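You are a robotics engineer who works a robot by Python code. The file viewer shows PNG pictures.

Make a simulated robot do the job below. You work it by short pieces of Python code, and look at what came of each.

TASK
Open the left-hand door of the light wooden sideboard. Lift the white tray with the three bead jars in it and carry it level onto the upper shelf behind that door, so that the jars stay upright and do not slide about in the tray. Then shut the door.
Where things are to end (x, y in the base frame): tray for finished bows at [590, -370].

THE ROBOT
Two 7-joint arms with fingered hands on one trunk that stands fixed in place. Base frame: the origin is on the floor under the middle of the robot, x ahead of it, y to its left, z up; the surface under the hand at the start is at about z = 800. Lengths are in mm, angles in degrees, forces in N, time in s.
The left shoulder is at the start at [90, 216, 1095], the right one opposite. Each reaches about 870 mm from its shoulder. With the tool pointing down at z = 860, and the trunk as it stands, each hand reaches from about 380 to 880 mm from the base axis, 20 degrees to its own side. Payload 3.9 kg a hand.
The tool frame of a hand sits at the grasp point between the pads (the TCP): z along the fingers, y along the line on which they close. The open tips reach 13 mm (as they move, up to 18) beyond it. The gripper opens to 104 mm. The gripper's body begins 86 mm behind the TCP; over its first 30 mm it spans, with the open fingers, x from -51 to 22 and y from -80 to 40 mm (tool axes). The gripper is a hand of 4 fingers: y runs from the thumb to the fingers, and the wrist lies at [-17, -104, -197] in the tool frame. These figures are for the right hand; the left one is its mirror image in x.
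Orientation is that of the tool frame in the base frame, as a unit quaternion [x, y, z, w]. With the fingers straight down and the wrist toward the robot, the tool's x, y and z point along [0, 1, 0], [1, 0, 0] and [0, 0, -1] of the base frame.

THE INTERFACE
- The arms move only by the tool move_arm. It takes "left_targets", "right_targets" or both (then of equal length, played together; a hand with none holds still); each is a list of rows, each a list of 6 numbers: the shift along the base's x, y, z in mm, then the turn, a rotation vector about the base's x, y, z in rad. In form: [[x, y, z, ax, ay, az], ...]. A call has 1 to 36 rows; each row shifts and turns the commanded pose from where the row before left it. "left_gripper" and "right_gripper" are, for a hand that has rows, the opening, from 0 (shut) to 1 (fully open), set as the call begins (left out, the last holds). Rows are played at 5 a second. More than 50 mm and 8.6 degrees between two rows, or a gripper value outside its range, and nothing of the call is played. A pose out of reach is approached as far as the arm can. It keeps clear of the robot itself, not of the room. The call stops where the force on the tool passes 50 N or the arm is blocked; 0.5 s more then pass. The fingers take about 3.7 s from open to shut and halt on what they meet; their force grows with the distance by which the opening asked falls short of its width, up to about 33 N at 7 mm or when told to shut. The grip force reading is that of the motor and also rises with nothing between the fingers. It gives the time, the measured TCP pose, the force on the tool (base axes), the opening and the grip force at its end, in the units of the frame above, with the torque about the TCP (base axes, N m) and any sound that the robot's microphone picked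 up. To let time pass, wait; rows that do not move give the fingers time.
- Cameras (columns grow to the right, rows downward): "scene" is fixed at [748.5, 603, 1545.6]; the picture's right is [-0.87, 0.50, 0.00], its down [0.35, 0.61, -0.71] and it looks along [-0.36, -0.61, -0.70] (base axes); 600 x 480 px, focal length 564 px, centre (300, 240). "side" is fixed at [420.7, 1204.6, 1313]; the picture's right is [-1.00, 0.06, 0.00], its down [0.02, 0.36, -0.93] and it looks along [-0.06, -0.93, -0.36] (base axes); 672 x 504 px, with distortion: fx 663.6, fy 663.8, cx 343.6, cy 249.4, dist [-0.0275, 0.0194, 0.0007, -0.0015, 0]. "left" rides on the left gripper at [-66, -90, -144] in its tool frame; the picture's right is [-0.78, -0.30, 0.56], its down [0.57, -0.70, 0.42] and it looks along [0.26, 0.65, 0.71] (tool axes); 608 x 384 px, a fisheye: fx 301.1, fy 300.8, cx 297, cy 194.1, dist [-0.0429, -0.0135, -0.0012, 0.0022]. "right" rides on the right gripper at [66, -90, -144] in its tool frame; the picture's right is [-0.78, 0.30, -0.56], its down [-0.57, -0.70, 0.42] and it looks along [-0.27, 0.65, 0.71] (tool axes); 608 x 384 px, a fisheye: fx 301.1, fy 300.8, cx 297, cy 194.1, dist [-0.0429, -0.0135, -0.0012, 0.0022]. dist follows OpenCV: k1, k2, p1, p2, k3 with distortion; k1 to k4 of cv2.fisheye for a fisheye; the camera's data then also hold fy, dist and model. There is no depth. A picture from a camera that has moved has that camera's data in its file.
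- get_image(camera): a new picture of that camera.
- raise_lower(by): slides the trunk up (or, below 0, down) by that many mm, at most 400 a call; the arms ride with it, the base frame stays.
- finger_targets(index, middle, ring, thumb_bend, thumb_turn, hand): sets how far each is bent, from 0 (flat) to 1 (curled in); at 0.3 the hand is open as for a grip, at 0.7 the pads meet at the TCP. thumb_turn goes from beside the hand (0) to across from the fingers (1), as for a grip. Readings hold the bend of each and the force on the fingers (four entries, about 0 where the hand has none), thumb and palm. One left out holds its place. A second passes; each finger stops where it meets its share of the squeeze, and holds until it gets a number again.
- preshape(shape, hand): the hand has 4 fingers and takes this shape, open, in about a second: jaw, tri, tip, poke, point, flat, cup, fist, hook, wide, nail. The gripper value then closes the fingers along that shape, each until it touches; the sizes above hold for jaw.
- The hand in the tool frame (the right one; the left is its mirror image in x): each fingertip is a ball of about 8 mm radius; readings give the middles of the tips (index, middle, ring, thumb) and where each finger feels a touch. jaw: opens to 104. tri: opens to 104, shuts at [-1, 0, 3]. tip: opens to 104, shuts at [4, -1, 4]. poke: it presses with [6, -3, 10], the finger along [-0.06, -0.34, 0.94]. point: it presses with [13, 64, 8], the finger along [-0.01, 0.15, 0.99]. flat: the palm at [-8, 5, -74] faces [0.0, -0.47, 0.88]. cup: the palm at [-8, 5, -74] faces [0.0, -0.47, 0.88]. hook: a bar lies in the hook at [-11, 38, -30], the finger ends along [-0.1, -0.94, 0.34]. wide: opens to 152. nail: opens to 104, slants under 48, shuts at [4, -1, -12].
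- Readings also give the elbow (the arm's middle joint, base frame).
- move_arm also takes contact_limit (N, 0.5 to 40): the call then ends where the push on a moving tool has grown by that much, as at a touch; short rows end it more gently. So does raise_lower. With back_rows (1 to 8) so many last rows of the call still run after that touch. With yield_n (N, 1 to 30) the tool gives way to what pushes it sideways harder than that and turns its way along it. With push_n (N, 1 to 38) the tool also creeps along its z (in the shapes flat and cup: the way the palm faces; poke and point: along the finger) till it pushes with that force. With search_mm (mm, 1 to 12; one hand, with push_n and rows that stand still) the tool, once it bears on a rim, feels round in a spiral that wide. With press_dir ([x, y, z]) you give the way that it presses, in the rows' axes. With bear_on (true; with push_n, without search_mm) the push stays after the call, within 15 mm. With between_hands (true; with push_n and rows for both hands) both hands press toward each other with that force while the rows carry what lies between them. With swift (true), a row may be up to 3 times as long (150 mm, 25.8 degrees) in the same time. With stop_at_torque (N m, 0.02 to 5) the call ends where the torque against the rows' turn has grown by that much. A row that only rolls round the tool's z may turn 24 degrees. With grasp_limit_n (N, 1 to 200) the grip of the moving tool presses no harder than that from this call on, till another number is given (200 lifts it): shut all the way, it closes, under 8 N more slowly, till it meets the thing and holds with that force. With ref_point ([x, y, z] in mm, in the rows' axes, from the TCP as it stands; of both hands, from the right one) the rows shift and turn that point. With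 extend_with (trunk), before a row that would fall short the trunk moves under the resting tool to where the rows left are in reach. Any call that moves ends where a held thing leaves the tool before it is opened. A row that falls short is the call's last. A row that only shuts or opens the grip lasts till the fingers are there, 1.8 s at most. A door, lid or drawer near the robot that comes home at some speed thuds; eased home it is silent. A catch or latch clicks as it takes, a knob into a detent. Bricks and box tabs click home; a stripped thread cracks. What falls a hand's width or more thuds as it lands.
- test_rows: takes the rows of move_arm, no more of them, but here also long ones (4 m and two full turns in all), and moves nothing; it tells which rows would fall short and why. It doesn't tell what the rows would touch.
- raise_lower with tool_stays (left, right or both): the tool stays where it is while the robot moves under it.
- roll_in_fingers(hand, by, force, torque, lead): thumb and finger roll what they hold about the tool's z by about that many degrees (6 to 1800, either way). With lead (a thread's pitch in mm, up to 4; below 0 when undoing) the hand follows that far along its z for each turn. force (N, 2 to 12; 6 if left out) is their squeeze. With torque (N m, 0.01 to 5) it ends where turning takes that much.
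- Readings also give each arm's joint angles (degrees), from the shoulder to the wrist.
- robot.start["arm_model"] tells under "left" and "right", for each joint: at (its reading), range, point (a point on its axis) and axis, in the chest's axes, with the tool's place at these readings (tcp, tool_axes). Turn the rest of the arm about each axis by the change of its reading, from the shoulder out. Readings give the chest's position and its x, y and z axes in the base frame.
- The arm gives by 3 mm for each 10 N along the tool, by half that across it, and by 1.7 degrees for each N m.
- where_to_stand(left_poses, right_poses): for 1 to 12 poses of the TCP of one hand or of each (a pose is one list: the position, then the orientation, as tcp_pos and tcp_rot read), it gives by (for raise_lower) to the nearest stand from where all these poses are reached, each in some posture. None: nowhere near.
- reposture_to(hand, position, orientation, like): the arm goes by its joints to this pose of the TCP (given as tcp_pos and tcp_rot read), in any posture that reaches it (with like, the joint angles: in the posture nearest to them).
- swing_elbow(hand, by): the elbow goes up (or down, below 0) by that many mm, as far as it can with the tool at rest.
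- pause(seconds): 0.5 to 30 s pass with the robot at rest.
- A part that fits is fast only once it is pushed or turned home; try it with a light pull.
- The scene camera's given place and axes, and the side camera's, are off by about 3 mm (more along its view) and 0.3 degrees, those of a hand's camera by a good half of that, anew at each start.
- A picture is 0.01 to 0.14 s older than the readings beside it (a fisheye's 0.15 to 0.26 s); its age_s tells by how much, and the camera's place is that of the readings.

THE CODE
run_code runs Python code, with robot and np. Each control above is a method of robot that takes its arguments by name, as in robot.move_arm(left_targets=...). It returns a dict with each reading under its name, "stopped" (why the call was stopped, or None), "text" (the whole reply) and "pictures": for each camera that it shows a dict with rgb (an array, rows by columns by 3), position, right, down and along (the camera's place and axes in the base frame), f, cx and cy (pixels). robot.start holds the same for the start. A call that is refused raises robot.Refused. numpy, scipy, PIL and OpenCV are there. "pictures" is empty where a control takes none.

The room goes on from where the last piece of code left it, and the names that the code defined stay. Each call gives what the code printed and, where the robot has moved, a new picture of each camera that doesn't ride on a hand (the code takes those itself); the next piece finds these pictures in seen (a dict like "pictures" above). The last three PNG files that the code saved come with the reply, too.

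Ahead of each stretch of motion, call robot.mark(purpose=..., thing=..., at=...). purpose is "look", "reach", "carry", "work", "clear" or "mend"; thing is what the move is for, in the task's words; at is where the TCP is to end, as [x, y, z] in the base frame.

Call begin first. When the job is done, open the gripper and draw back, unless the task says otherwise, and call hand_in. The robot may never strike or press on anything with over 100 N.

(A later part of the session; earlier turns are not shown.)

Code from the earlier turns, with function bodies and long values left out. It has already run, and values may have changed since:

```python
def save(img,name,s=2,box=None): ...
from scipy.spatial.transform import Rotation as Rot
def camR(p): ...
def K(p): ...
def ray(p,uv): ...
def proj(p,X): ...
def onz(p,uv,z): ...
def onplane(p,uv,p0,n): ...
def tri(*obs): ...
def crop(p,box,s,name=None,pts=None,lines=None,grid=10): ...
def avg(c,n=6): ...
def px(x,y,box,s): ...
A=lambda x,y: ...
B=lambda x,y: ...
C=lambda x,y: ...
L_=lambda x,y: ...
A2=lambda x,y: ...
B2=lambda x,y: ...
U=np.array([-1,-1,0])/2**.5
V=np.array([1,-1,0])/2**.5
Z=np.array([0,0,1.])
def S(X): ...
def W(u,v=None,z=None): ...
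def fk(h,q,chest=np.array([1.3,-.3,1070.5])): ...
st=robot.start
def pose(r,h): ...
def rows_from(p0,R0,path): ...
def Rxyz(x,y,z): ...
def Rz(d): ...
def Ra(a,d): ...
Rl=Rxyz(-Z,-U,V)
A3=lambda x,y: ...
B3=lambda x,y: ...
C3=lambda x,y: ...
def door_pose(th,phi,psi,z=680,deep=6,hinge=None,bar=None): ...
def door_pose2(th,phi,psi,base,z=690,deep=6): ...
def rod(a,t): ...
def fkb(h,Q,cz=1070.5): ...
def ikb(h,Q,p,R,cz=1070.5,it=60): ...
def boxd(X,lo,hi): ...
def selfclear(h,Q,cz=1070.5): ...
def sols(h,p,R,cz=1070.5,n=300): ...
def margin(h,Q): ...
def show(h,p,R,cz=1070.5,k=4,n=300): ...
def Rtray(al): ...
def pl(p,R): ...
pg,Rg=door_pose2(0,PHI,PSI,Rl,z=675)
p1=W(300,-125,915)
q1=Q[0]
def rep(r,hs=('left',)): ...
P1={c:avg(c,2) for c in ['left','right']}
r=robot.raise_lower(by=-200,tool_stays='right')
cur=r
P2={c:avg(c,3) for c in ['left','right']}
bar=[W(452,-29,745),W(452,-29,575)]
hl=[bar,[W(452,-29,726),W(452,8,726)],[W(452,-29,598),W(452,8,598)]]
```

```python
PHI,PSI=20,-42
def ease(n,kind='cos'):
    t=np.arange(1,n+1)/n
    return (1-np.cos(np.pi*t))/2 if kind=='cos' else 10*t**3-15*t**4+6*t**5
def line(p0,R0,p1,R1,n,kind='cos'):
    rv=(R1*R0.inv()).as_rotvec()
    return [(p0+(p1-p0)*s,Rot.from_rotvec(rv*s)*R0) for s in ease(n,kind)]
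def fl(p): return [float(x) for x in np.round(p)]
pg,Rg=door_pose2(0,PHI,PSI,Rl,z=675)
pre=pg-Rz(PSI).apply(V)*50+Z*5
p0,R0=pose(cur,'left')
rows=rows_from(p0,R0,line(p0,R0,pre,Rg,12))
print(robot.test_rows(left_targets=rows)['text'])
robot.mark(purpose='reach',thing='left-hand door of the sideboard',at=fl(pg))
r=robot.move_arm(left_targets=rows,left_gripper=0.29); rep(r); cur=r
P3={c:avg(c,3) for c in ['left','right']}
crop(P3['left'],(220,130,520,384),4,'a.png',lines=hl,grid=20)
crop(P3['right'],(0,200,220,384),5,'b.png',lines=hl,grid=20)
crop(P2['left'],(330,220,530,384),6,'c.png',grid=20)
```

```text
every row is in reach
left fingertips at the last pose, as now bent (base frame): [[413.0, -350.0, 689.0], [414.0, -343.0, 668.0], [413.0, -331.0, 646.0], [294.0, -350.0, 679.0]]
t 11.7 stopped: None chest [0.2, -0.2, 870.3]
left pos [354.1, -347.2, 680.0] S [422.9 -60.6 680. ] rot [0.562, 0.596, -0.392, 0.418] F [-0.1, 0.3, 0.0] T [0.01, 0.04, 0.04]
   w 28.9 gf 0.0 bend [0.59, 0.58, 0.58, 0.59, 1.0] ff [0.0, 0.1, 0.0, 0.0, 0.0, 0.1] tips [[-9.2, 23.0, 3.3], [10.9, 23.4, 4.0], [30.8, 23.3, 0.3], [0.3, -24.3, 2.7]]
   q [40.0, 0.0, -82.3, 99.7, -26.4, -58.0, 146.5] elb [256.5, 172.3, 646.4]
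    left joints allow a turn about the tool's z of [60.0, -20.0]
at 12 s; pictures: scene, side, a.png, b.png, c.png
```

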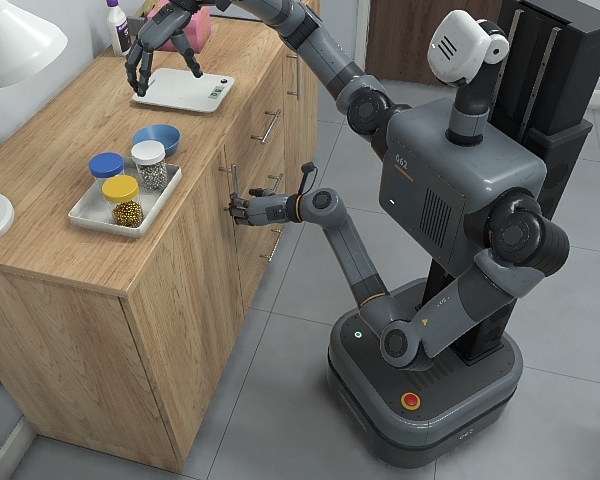

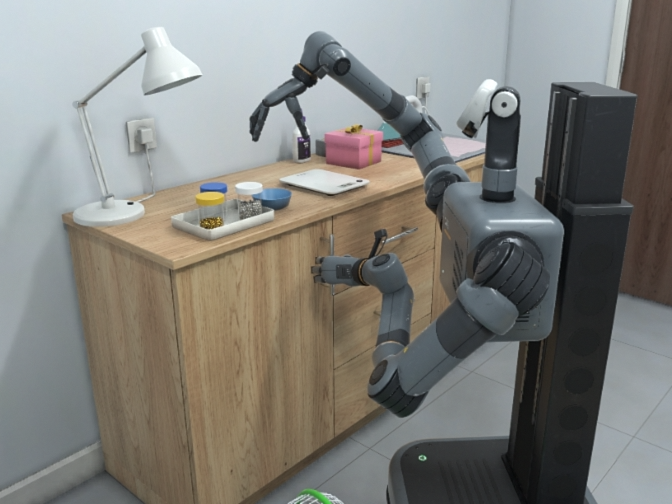

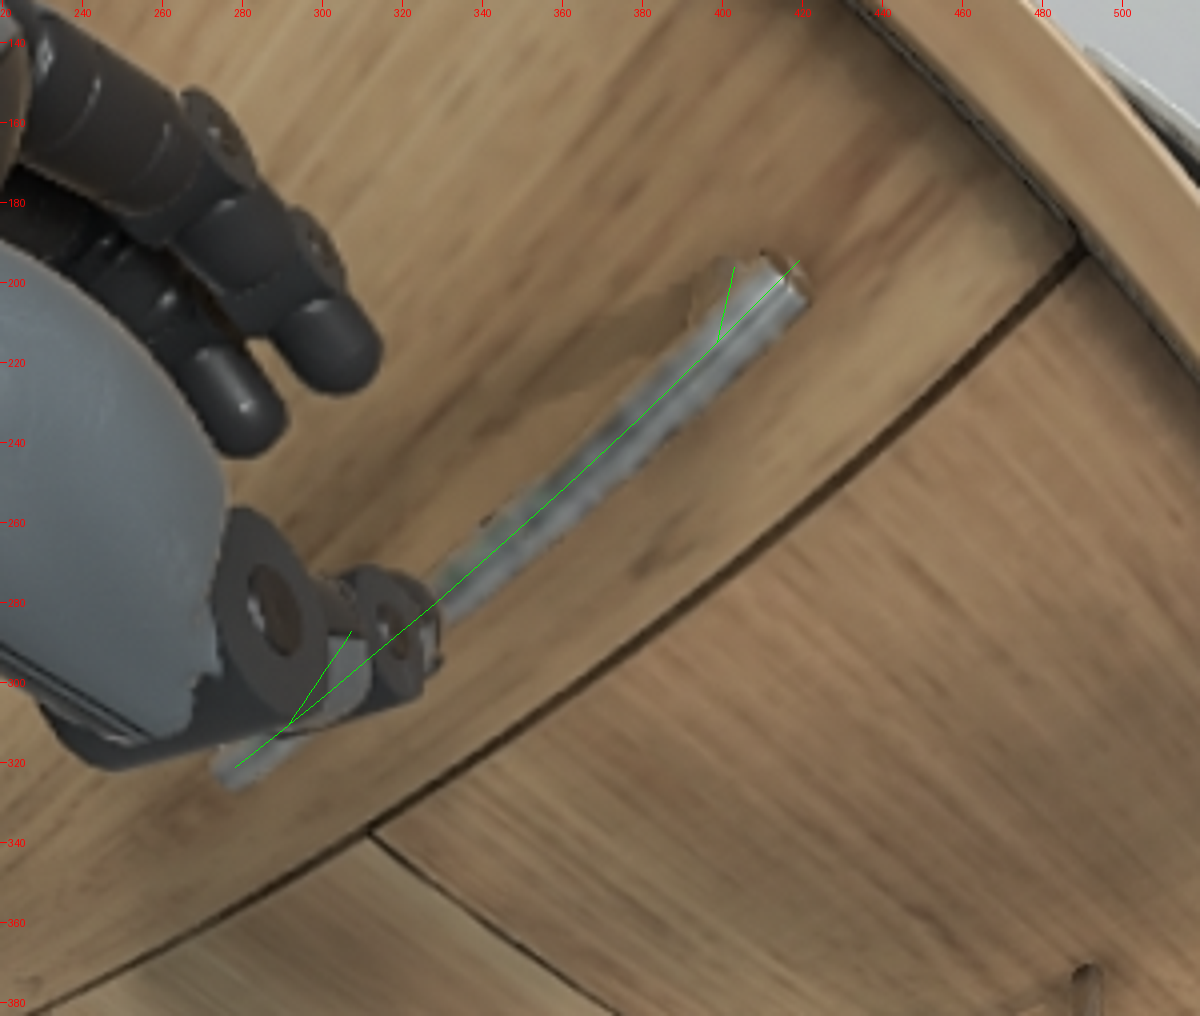

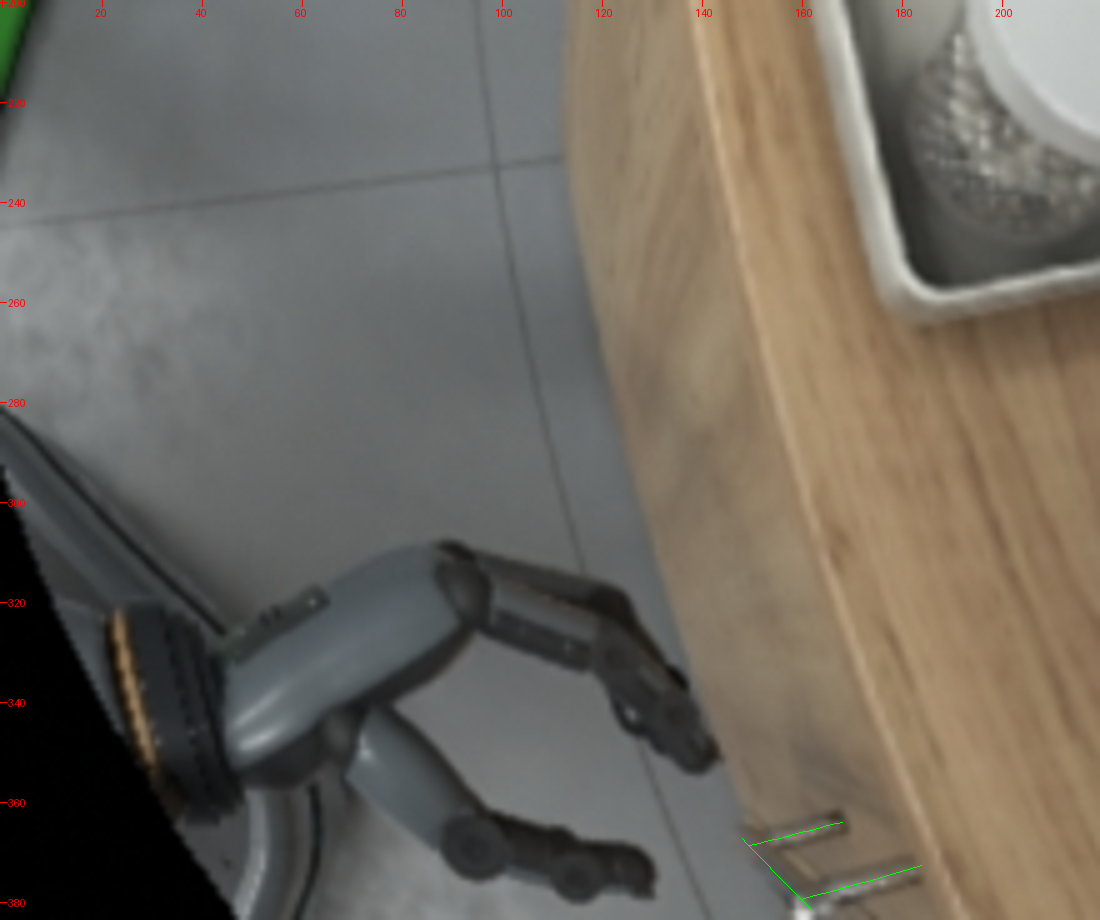

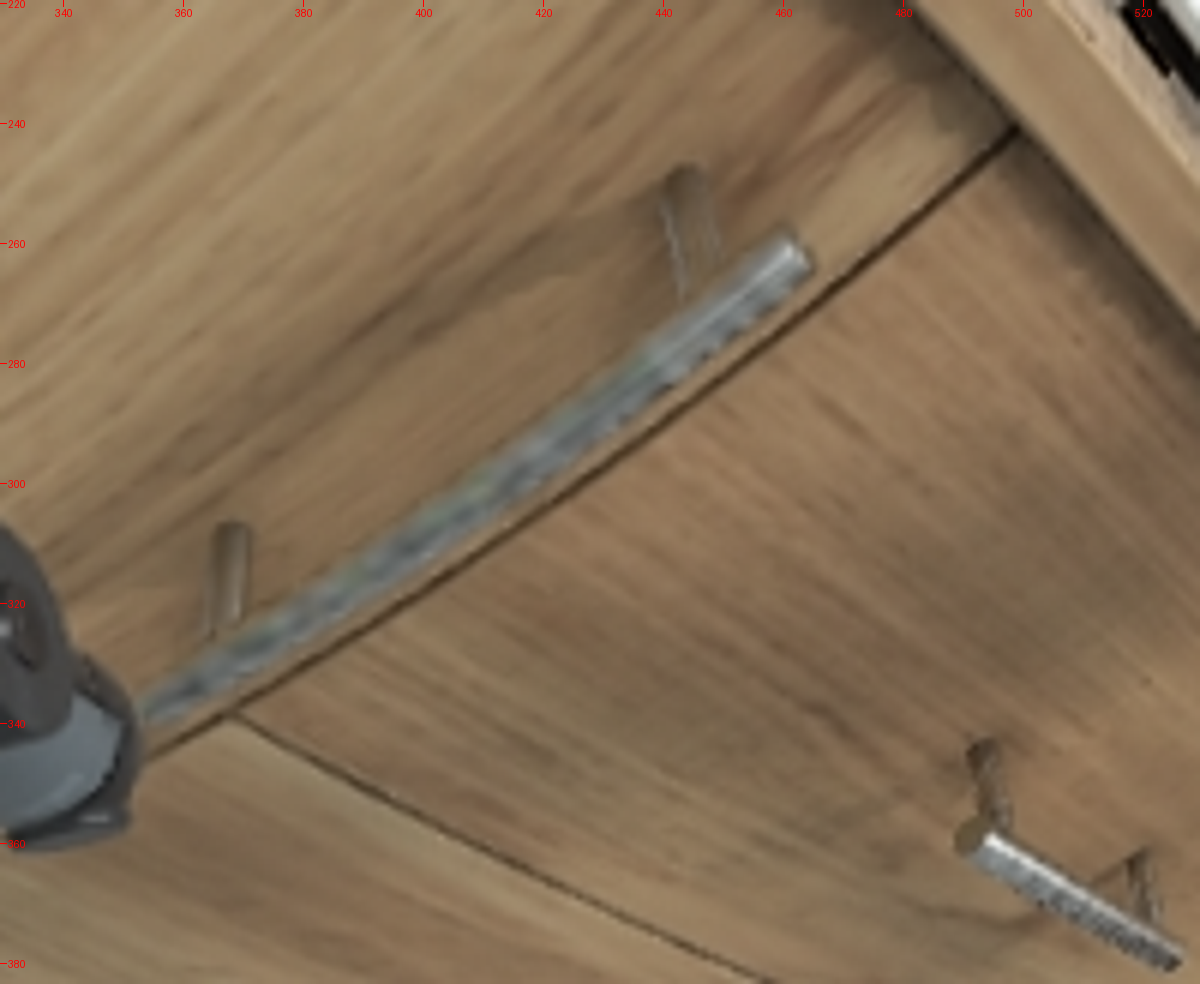

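```python
D2=lambda x,y:(P2['left'],px(x,y,(330,220),6)); D3=lambda x,y:(P3['left'],px(x,y,(220,130),4)); E3=lambda x,y:(P3['right'],px(x,y,(0,200),5))
def triS(*o): X,e=tri(*o); return S(X).round(1),e
print('bar top',triS(D2(798,246),D3(787,277),A(1101,270),B(1091,450)))
print('bar top',triS(D2(798,246),D3(787,277),E3(806,914)))
print('post top base',triS(D2(685,182),D3(728,282),E3(918,872)))
print('post low base',triS(D2(232,532),E3(843,822)))
print('gap top',triS(D2(1021,127),D3(1088,250)))
print('gap T',triS(D2(230,712),D3(368,831),B(1100,812)))
```

```text
bar top (array([452.2, -29.2, 743.2]), [0.9, 1.4, 1.7, 1.5])
bar top (array([452.2, -30.2, 743.2]), [1.5, 1.1, 1.1])
post top base (array([452.6,   7.5, 724.4]), [2.3, 1.2, 1.5])
post low base (array([451.1,   9.1, 597.3]), [1.2, 1.2])
gap top (array([502.9,  14.9, 777.4]), [0.8, 0.8])
gap T (array([497.8,  10.4, 545.2]), [1.3, 2.0, 0.6])
at 12 s; pictures: none, as the robot has not moved
```

```python
BAR=W(452,-29.5,0)
pg,Rg=door_pose2(0,PHI,PSI,Rl,z=672,deep=7)
p0,R0=pose(cur,'left')
rows=rows_from(p0,R0,line(p0,R0,pg,Rg,6))
r=robot.move_arm(left_targets=rows); rep(r)
if r['stopped'] is None and np.linalg.norm(r['left_contact_force'])<5:
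    r=robot.move_arm(left_targets=[[0]*6],left_gripper=0.0); rep(r)
cur=r
P4={c:avg(c,2) for c in ['left','right']}
crop(P4['left'],(180,100,480,384),3,'a.png',grid=20)
crop(P4['right'],(0,260,220,384),5,'b.png',grid=20)
```

```text
t 13.3 stopped: None chest [0.3, -0.3, 869.5]
left pos [354.4, -395.4, 671.4] S [456.8 -26.3 671.4] rot [0.564, 0.594, -0.396, 0.415] F [0.1, 0.2, -0.6] T [0.03, -0.02, 0.01]
   w 28.9 gf 0.0 bend [0.59, 0.58, 0.58, 0.59, 1.0] ff [0.1, 0.0, 0.0, 0.0, 0.0, 0.1] tips [[-9.2, 23.0, 3.3], [10.9, 23.4, 4.0], [30.8, 23.3, 0.3], [0.3, -24.3, 2.7]]
   q [55.3, -5.6, -87.9, 88.5, -21.0, -58.2, 161.1] elb [298.2, 130.2, 695.9]
    left joints allow a turn about the tool's z of [50.0, -30.0]
t 15.0 stopped: None chest [0.1, -0.5, 869.5]
left pos [354.2, -397.3, 671.4] S [458.3 -25.1 671.4] rot [0.567, 0.593, -0.393, 0.415] F [-0.7, -2.8, 0.4] T [0.2, -0.2, 0.04]
   w 2.1 gf 32.5 bend [0.71, 0.69, 0.69, 0.69, 1.0] ff [13.8, 8.4, 10.5, 0.0, 31.5, 0.1] tips [[-6.8, 4.0, 1.6], [10.9, 8.9, 3.7], [30.0, 8.9, -0.1], [0.6, -9.4, 2.3]]
   q [55.5, -5.9, -88.0, 88.3, -20.9, -58.4, 160.7] elb [298.0, 128.9, 700.4]
    left_mean force [0.01, -0.72, 0.32]
    left_touch [[-6.0, 3.7, -4.1], [12.1, 5.4, 0.0], [28.8, 5.1, 1.7], [1.0, -5.4, -3.6]]
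    right_mean force [-0.07, -0.03, -0.13]
    left joints allow a turn about the tool's z of [50.0, -30.0]
at 15 s; pictures: scene, side, a.png, b.png
```

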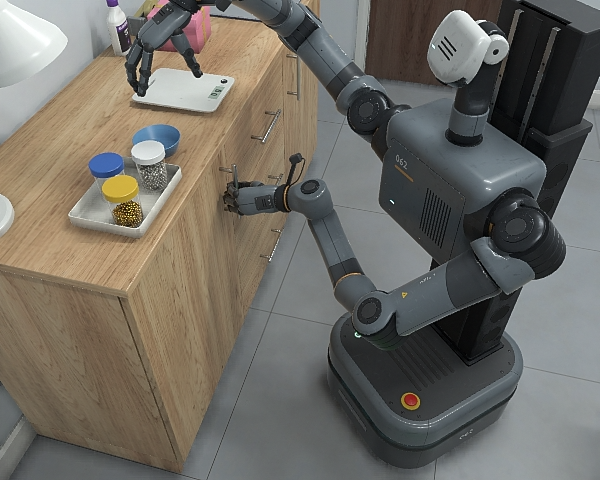

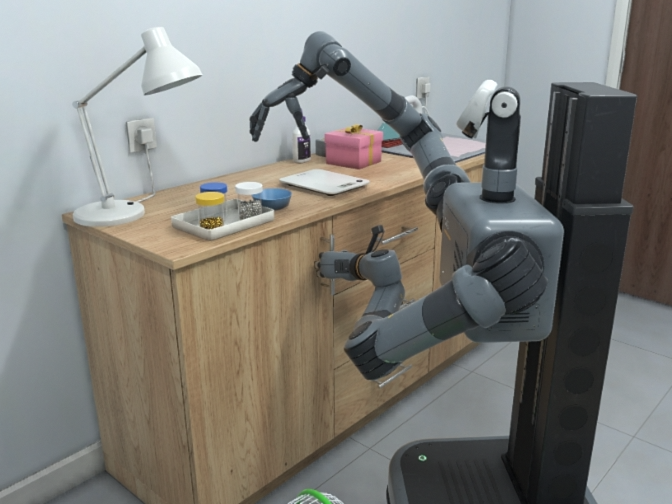

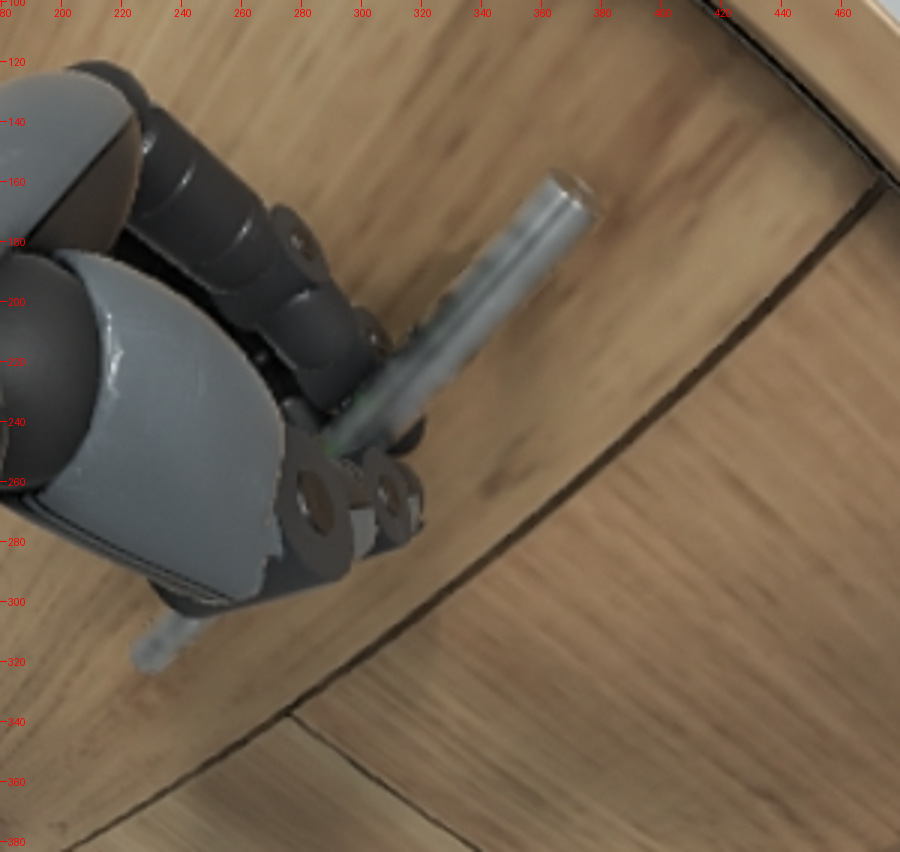

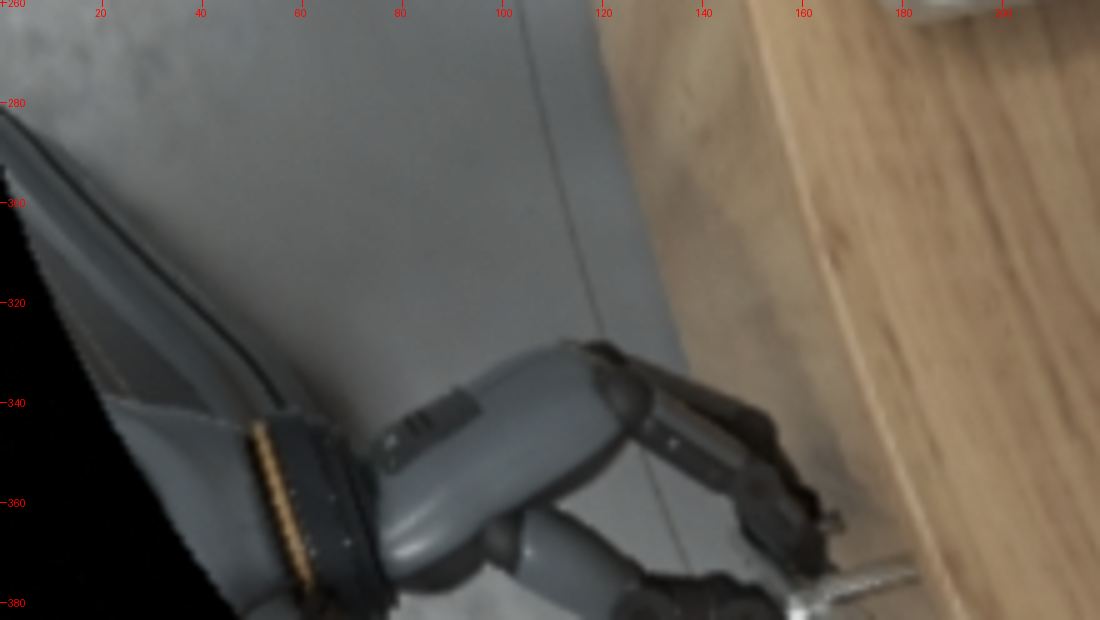

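```python
HINGE=W(12,19,0)
G0=pose(cur,'left')
def arc(p,R,hinge,d,n,kind='cos'):
    ss=ease(n,kind) if kind!='lin' else np.arange(1,n+1)/n
    return [(hinge+Rz(-d*s).apply(p-hinge),Rz(-d*s)*R) for s in ss]
path=arc(*G0,HINGE,33,18)
rows=rows_from(*G0,path)
print(robot.test_rows(left_targets=rows)['text'])
robot.mark(purpose='work',thing='left-hand door of the sideboard',at=fl(arc(*G0,HINGE,87,1)[-1][0]))
r=robot.move_arm(left_targets=rows,yield_n=8); rep(r); cur=r
print('planned',path[-1][0],path[-1][1].as_quat())
P5={c:avg(c,2) for c in ['left','right','scene','side']}
save(np.vstack([P5['left']['rgb'],P5['right']['rgb']]),'hands.png',1.5)
```

```text
every row is in reach
left fingertips at the last pose, as now bent (base frame): [[258.0, -167.0, 677.0], [265.0, -166.0, 660.0], [270.0, -157.0, 643.0], [248.0, -158.0, 670.0]]
t 18.9 stopped: None chest [0.5, -3.5, 869.6]
left pos [248.4, -173.5, 671.3] S [ 374.8 -258.2  671.3] rot [0.705, 0.418, -0.49, 0.297] F [-1.0, -33.4, 0.3] T [0.01, -0.3, -0.01]
   w 0.7 gf 33.0 bend [0.7, 0.66, 0.66, 0.7, 1.0] ff [19.8, 12.3, 10.3, 0.1, 29.9, 0.1] tips [[-7.2, 8.0, 4.1], [11.0, 11.2, 4.4], [30.4, 12.1, 0.4], [-0.1, -6.9, 2.0]]
   q [44.5, 47.1, -91.2, 134.9, -24.9, -22.9, 147.8] elb [267.9, 391.5, 732.0]
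    left_touch [[-7.6, 7.9, -3.8], [11.8, 7.9, 3.0], [30.1, 9.2, 3.4], [0.8, -3.5, -2.1]]
    left joints allow a turn about the tool's z of [360.0, -30.0]
planned [ 255.26 -162.57  671.4 ] [ 0.71  0.41 -0.49  0.29]
at 19 s; pictures: scene, side, hands.png
```

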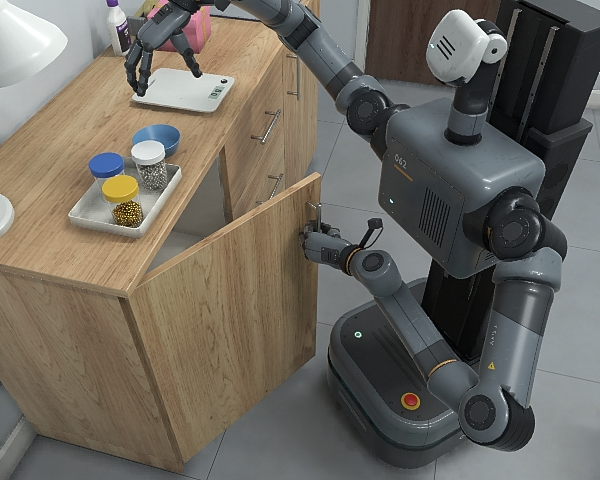

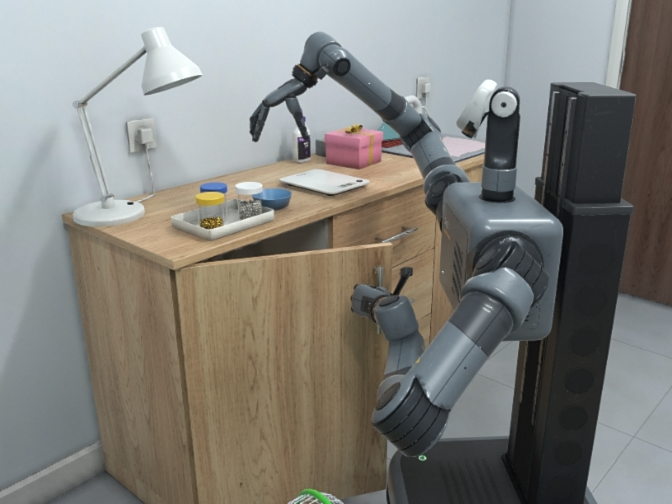

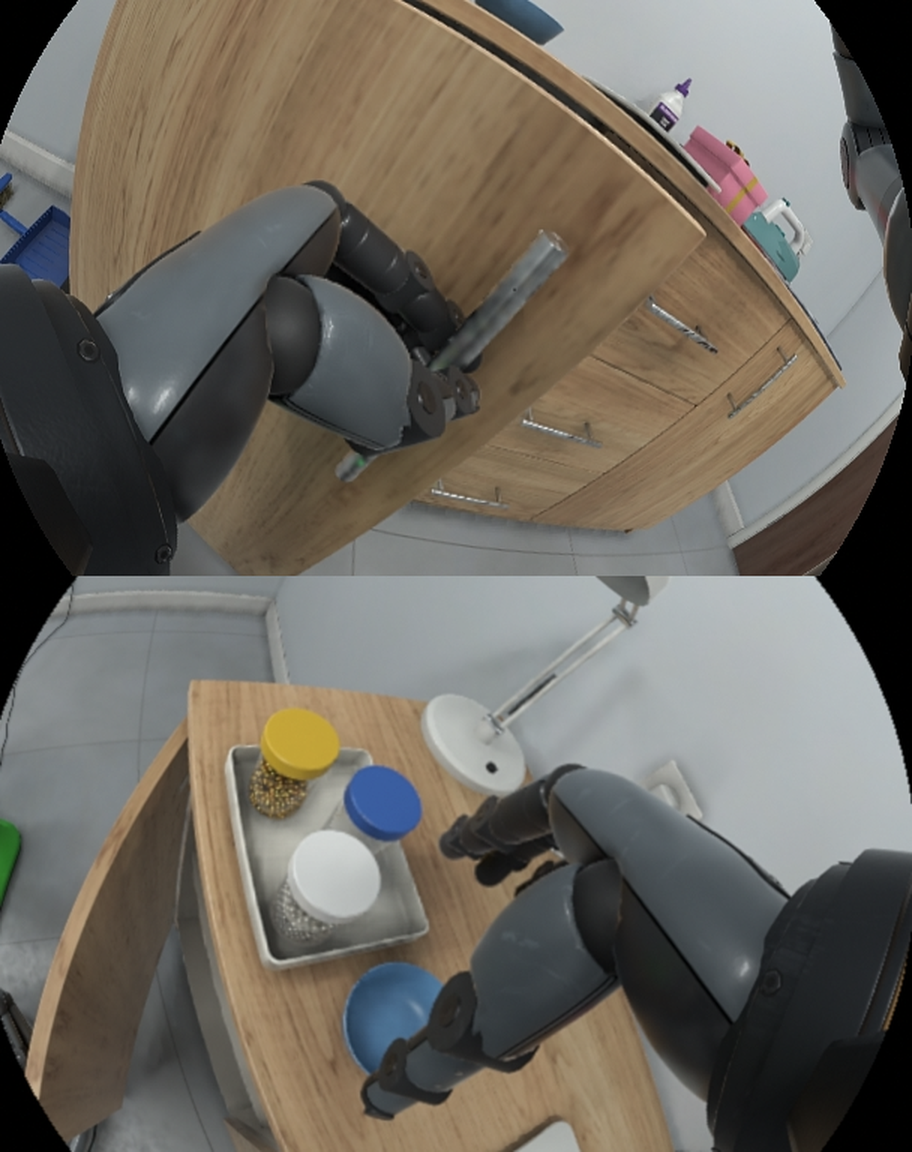

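```python
print(r['text'])
crop(P5['scene'],(270,150,420,400),5,'a.png')
crop(P5['side'],(340,400,460,504),8,'b.png')
crop(P5['right'],(0,230,200,384),6,'c.png')
```

```text
time: 18.9
left_tcp_pos: [248.4, -173.5, 671.3]
left_tcp_rot: [0.705, 0.418, -0.49, 0.297]
left_contact_force: [-1.0, -33.4, 0.3]
left_ft_torque: [0.01, -0.3, -0.01]
left_grip_width: 0.7
left_gripper_force: 33.0
left_shape: jaw
left_bend: [0.7, 0.66, 0.66, 0.7, 1.0]
left_finger forces: [19.8, 12.3, 10.3, 0.1, 29.9, 0.1]
left_fingertips: [[-7.2, 8.0, 4.1], [11.0, 11.2, 4.4], [30.4, 12.1, 0.4], [-0.1, -6.9, 2.0]]
left_touch: [[-7.6, 7.9, -3.8], [11.8, 7.9, 3.0], [30.1, 9.2, 3.4], [0.8, -3.5, -2.1]]
left_joint angles: [44.5, 47.1, -91.2, 134.9, -24.9, -22.9, 147.8]
left_elbow: [267.9, 391.5, 732.0]
right_tcp_pos: [474.2, -379.3, 998.4]
right_tcp_rot: [0.707, 0.707, 0.002, -0.001]
right_contact_force: [-0.9, 0.1, 0.1]
right_ft_torque: [0.01, 0.0, 0.01]
right_grip_width: 103.5
right_gripper_force: 0.0
right_shape: jaw
right_bend: [0.3, 0.3, 0.3, 0.3, 0.98]
right_finger forces: [0.0, 0.1, 0.0, 0.2, 0.1, 0.0]
right_fingertips: [[11.6, 59.1, 3.3], [-11.1, 60.3, 3.6], [-35.3, 59.9, 0.1], [-0.3, -59.8, 1.1]]
right_joint angles: [47.6, 104.8, -2.2, 109.4, 103.0, -92.8, 31.3]
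right_elbow: [117.2, -491.2, 972.3]
left joints allow a turn about the tool's z of: [360.0, -30.0]
trunk travel left (down, up): [-323.0, 617.0]
chest position: [0.5, -3.5, 869.6]
chest axes: [[1.0, 0.0001, 0.0], [-0.0001, 1.0, 0.0041], [0.0, -0.0041, 1.0]]
at 19 s; pictures: a.png, b.png, c.png
```

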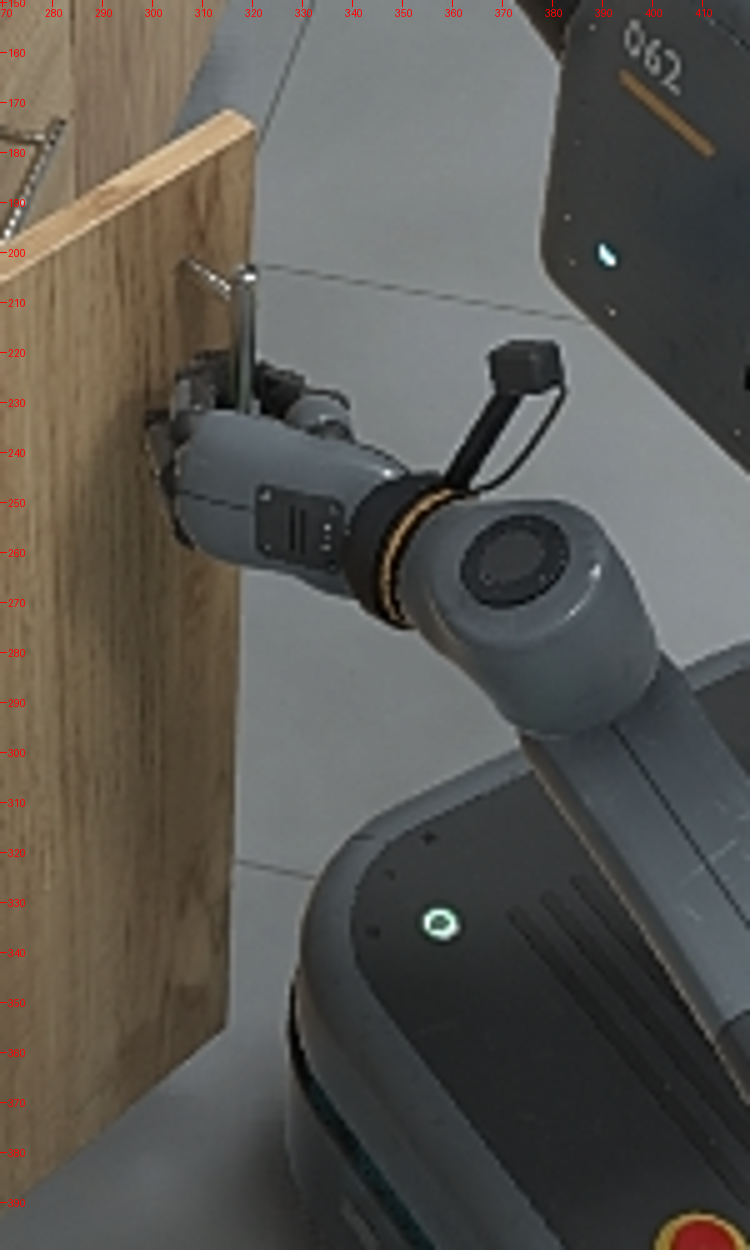

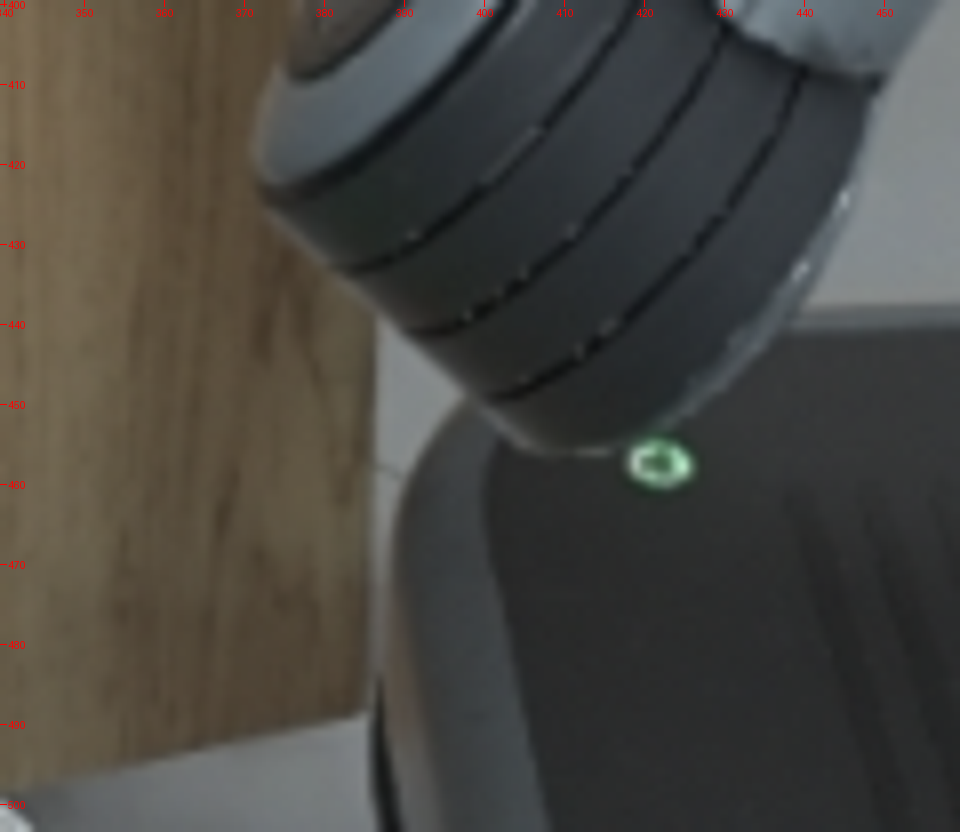

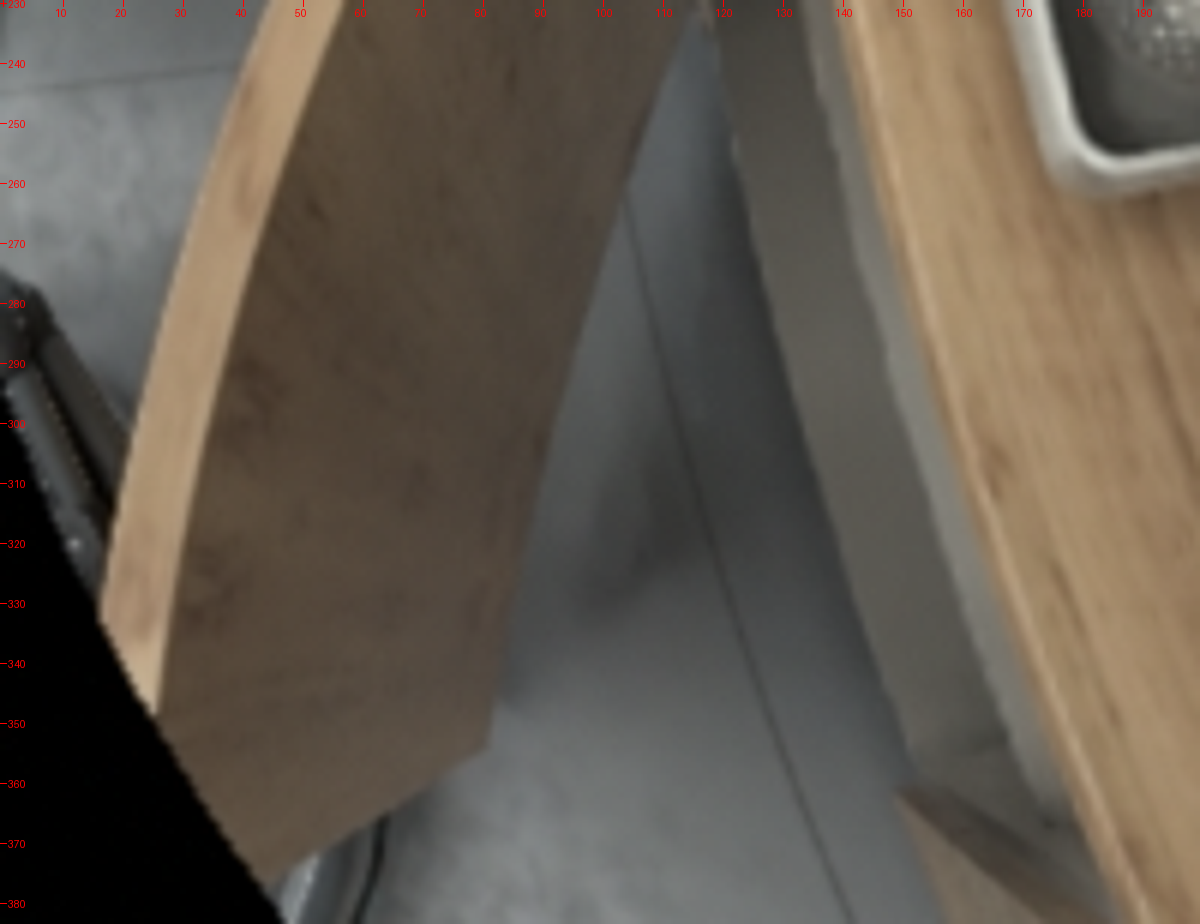

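```python
A5=lambda x,y:(P5['scene'],px(x,y,(270,150),5)); B5=lambda x,y:(P5['side'],px(x,y,(340,400),8)); C5=lambda x,y:(P5['right'],px(x,y,(0,230),6))
print('door bottom outer corner',tri(A5(227,1027),B5(363,713)))
print('door bottom inner corner',onz(*C5(487,748),80))
print('door top outer',onz(*A5(255,127),776),'inner',onz(*A5(230,109),776))
print('outer edge right cam',[onz(*o,776) for o in [C5(270,0),C5(100,610)]],'inner',[onz(*o,776) for o in [C5(345,0),C5(160,705)]])
print('shelf edge',[S(onplane(*o,W(0,v,0),V)) for v in (30,40,50) for o in [C5(800,0),C5(1040,810)]])
print('floor edge',[S(onplane(*o,W(0,30,0),V)) for o in [C5(720,50),C5(915,780)]])
crop(P5['scene'],(110,130,270,310),6,'a.png')
crop(P5['side'],(160,200,420,310),5,'b.png')
crop(P5['right'],(80,70,200,260),6,'c.png')
```

```text
door bottom outer corner (array([ 222.08, -218.49,   78.32]), [2.9, 2.9])
door bottom inner corner [ 226.28 -233.89   80.  ]
door top outer [ 219.83 -220.34  776.  ] inner [ 222.7  -236.76  776.  ]
outer edge right cam [array([ 427.68, -168.71,  776.  ]), array([ 292.75, -200.79,  776.  ])] inner [array([ 439.76, -183.49,  776.  ]), array([ 285.56, -221.1 ,  776.  ])]
shelf edge [array([166.85,  30.  , 492.46]), array([471.41,  30.  , 499.36]), array([143.97,  40.  , 421.94]), array([481.59,  40.  , 429.59]), array([121.08,  50.  , 351.43]), array([491.78,  50.  , 359.83])]
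floor edge [array([59.38, 30.  , 87.48]), array([505.3 ,  30.  ,   5.05])]
at 19 s; pictures: a.png, b.png, c.png
```

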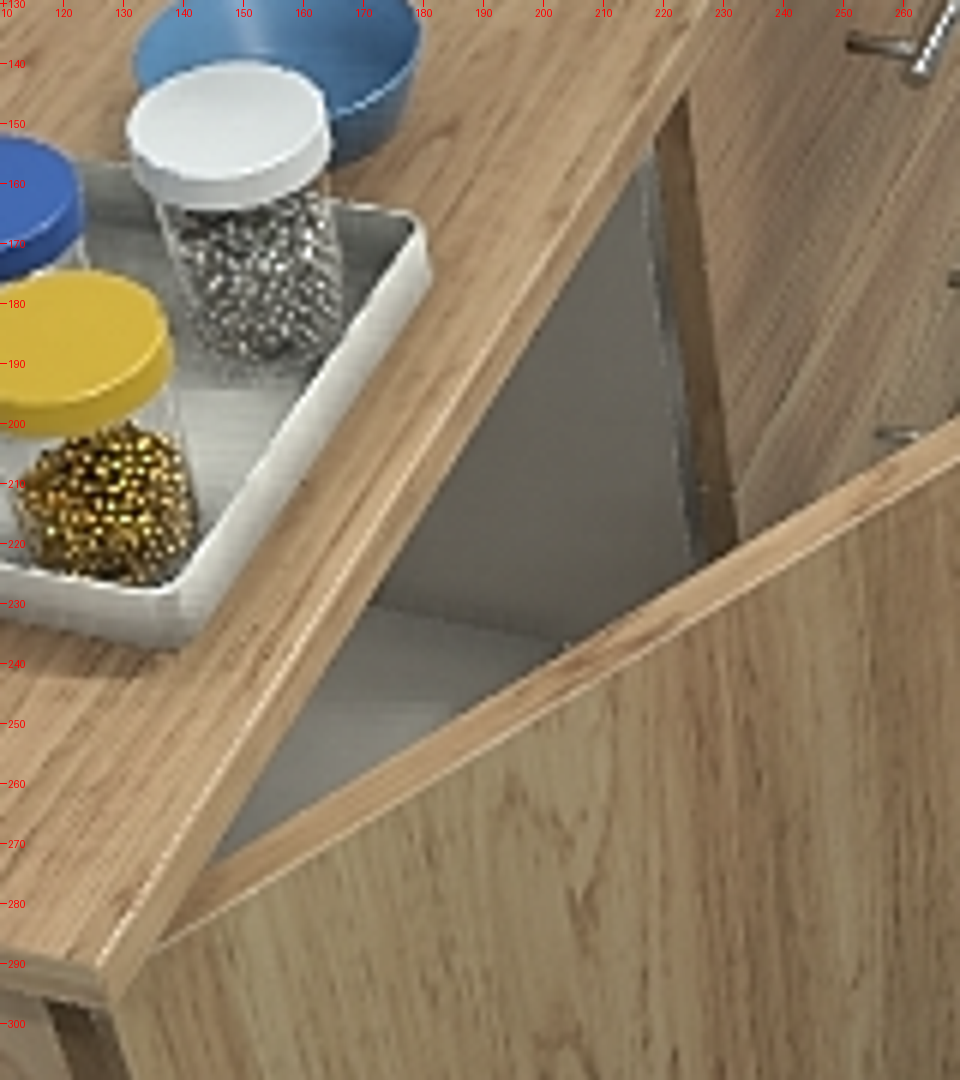

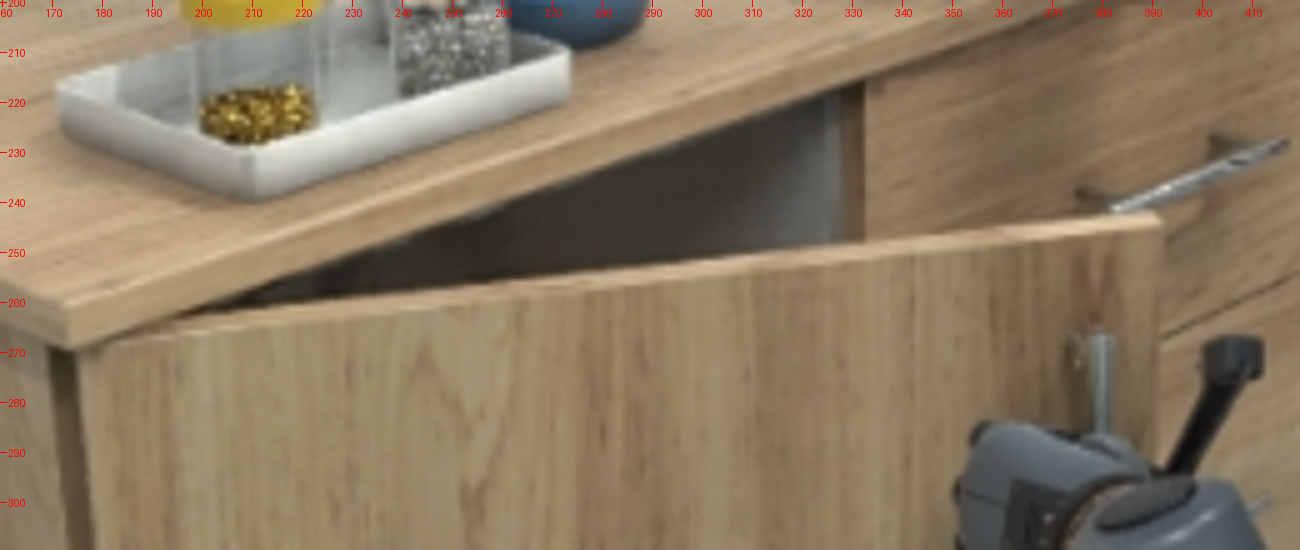

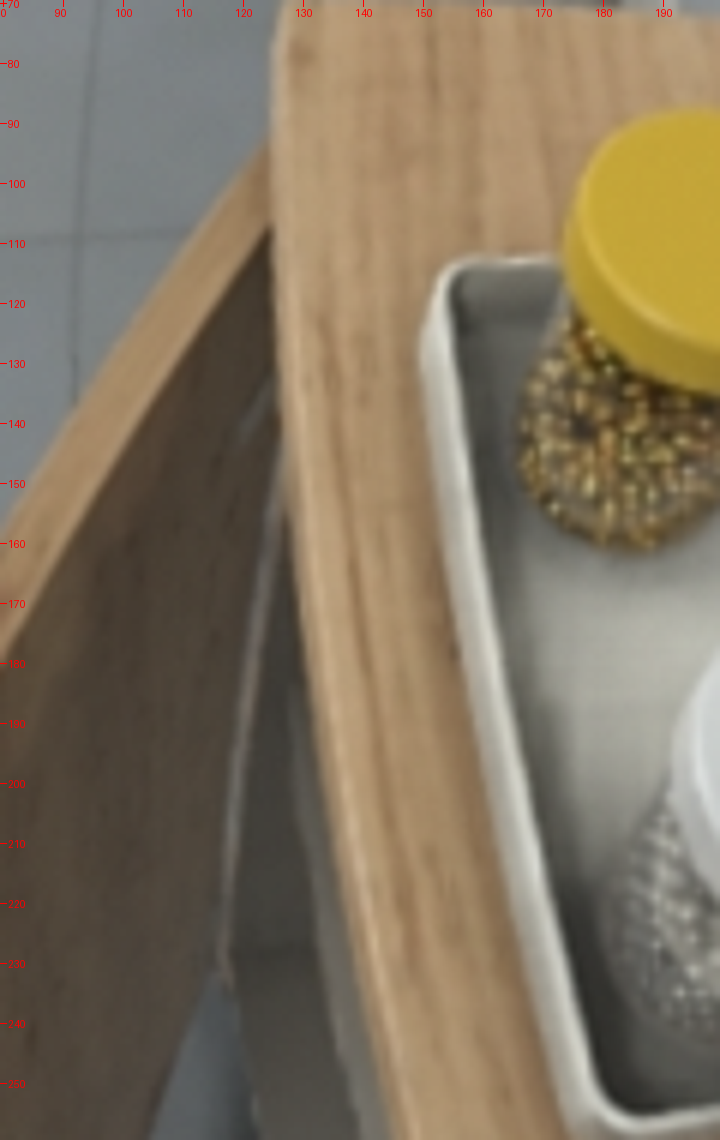

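```python
tg=np.array([0.154,-0.988,0])
robot.mark(purpose='mend',thing='left-hand door of the sideboard',at=[249.,-178.,671.])
rows=[list(map(float,np.r_[tg*4,0,0,np.radians(0.4)]))]*2
r=robot.move_arm(left_targets=rows); rep(r); cur=r
F=np.dot(r['left_contact_force'],tg)
if F>4:
    d=float(np.clip(F/max((33-F)/8,1.5)+1,2,10))
    r=robot.move_arm(left_targets=[list(map(float,np.r_[tg*d/2,0,0,np.radians(0.3)]))]*2); print(d); rep(r); cur=r
P6={c:avg(c,3) for c in ['left','right','scene','side']}
```

```text
t 19.5 stopped: None chest [-0.5, -0.9, 870.1]
left pos [249.9, -174.9, 671.6] S [ 374.8 -256.1  671.6] rot [0.702, 0.425, -0.489, 0.295] F [-5.9, -11.4, 0.3] T [0.02, -0.27, 0.08]
   w 0.9 gf 32.7 bend [0.71, 0.67, 0.67, 0.7, 1.0] ff [14.8, 9.3, 9.9, 0.0, 33.9, 0.0] tips [[-7.2, 7.3, 2.6], [10.9, 11.0, 5.1], [30.4, 12.1, 0.4], [-0.1, -6.9, 2.0]]
   q [45.2, 46.4, -91.7, 135.0, -23.9, -24.5, 147.6] elb [271.7, 385.9, 731.0]
    left_touch [[-6.8, 5.7, -2.9], [12.4, 7.0, 1.9], [30.1, 7.5, 2.9], [0.7, -4.5, -2.3]]
    left joints allow a turn about the tool's z of [360.0, -30.0]
4.657996767555441
t 20.6 stopped: None chest [0.1, 0.1, 870.2]
left pos [250.9, -176.6, 671.7] S [ 375.3 -254.2  671.7] rot [0.699, 0.429, -0.488, 0.3] F [-7.2, -2.2, 0.2] T [0.09, -0.28, 0.03]
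   w 1.0 gf 33.3 bend [0.71, 0.68, 0.68, 0.69, 1.0] ff [14.4, 8.2, 9.1, 0.1, 33.7, 0.1] tips [[-6.5, 5.4, 3.1], [10.5, 10.4, 4.1], [29.9, 11.7, 0.7], [0.6, -8.2, 1.5]]
   q [44.5, 45.8, -91.4, 134.9, -24.1, -25.5, 147.5] elb [273.6, 386.6, 726.5]
    left_touch [[-6.8, 4.7, -5.0], [12.6, 5.7, 0.6], [29.5, 6.0, 3.8], [0.9, -4.5, -3.3]]
    left joints allow a turn about the tool's z of [360.0, -30.0]
at 21 s; pictures: scene, side
```

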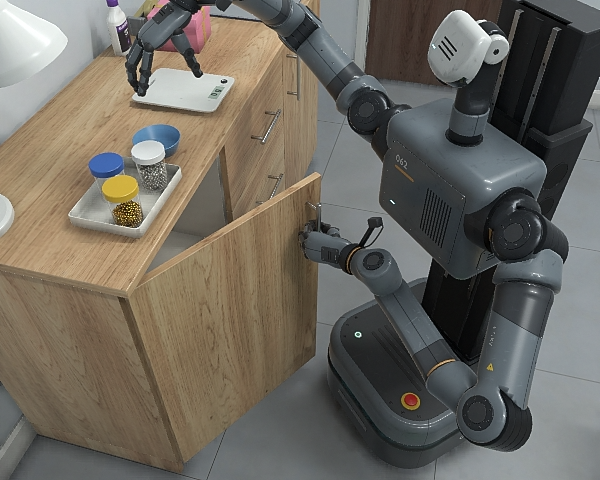

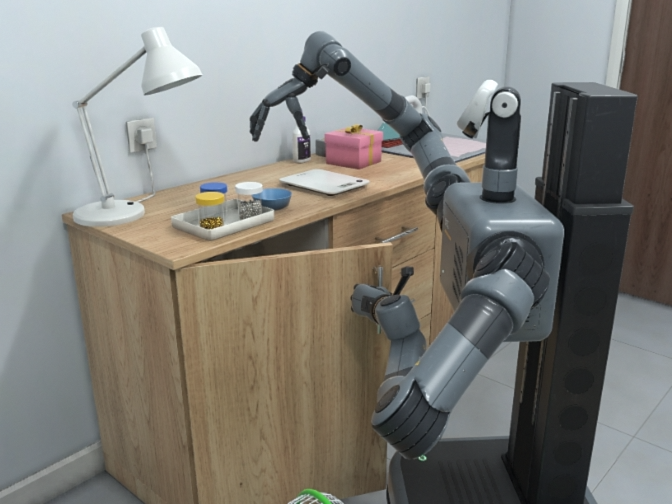

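```python
A6=lambda x,y:(P5['scene'],px(x,y,(110,130),6)); B6=lambda x,y:(P5['side'],px(x,y,(160,200),5))
for u in [488,492,500]: print('shelf/divider',[S(onplane(*o,W(u,0,0),U)) for o in [A6(372,603),A6(565,645)]])
print('door top corners',triS(A5(255,127),B6(1162,224)),triS(A5(230,109),B6(1157,211)))
print('drawer side',[S(onplane(*o,W(500,0,0),U)) for o in [A6(686,98),A6(655,150),B6(865,82),B6(840,95)]])
# finger joints of the left hand in its tool frame
def toolpts(p,obs,pose_,xs):
    pp,RR=pose_; return [RR.inv().apply(onplane(p,uv,pp+RR.apply([x,0,0]),RR.apply([1,0,0]))-pp).round(1) for uv,x in zip(obs,xs)]
pose3=(np.array([354.1,-347.2,680.0]),Rot.from_quat([0.562,0.596,-0.392,0.418]))
pose1=(np.array([394.6,-215.0,913.7]),Rot.from_quat([0.614,0.542,-0.43,0.379]))
print('open index MCP PIP DIP tip',toolpts(P1['right'],[px(x,y,(0,110),8) for x,y in [(35,190),(325,420),(517,562),(632,668),(430,325),(575,530)]],pose1,[-12,-21,-20,-12,2,3]))
print('29mm index',toolpts(P3['right'],[px(x,y,(0,200),5) for x,y in [(460,600),(615,657),(672,716),(697,752)]],pose3,[-12,-20,-18,-9]))
print('29mm thumb',toolpts(P3['right'],[px(x,y,(0,200),5) for x,y in [(350,735),(476,847),(579,877),(632,868)]],pose3,[-5,-12,-10,0]))
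print('open thumb (right)',toolpts(P1['left'],[px(x,y,(370,30),6) for x,y in [(760,300),(678,537),(602,737),(553,872)]],(np.array([475.3,-376,998.3]),Rot.from_quat([.707,.708,0,0])),[5,12,10,0]))
crop(P3['right'],(60,300,170,384),11,'a.png')
crop(P4['right'],(70,315,190,384),11,'b.png')
crop(P2['left'],(220,0,460,140),6,'c.png')
```

```text
shelf/divider [array([488.  , 192.41, 445.17]), array([488.  ,  95.77, 441.95])]
shelf/divider [array([492.  , 194.95, 440.84]), array([492.  ,  97.93, 437.6 ])]
shelf/divider [array([500.  , 200.04, 432.18]), array([500.  , 102.26, 428.91])]
door top corners (array([ 421.7, -245.9,  779.6]), [1.3, 1.3]) (array([ 434.4, -232.2,  778.4]), [0.3, 0.3])
drawer side [array([500.  ,   8.47, 757.56]), array([500.  ,  24.65, 729.19]), array([500.  ,  12.41, 772.24]), array([500.  ,  30.46, 761.09])]
open index MCP PIP DIP tip [array([-12. ,  30.1, -78.3]), array([-21. ,  45.1, -34.8]), array([-20. ,  54.2, -11.2]), array([-12. ,  59.6,   4. ]), array([  2. ,  65.3, -39.7]), array([  3. ,  66.9, -11.8])]
29mm index [array([-12. ,  28.5, -81.1]), array([-20. ,  38.8, -35.8]), array([-18. ,  31.5, -12.2]), array([-9. , 24.9,  3.4])]
29mm thumb [array([ -5. , -26.9, -94. ]), array([-12. , -36.7, -50.6]), array([-10. , -30.1, -17.6]), array([ -0. , -20.8,   1.4])]
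open thumb (right) [array([  5. , -24.2, -96.7]), array([ 12. , -41.9, -52.7]), array([ 10. , -53.3, -19.7]), array([  0. , -59. ,   2.3])]
at 21 s; pictures: a.png, b.png, c.png
```

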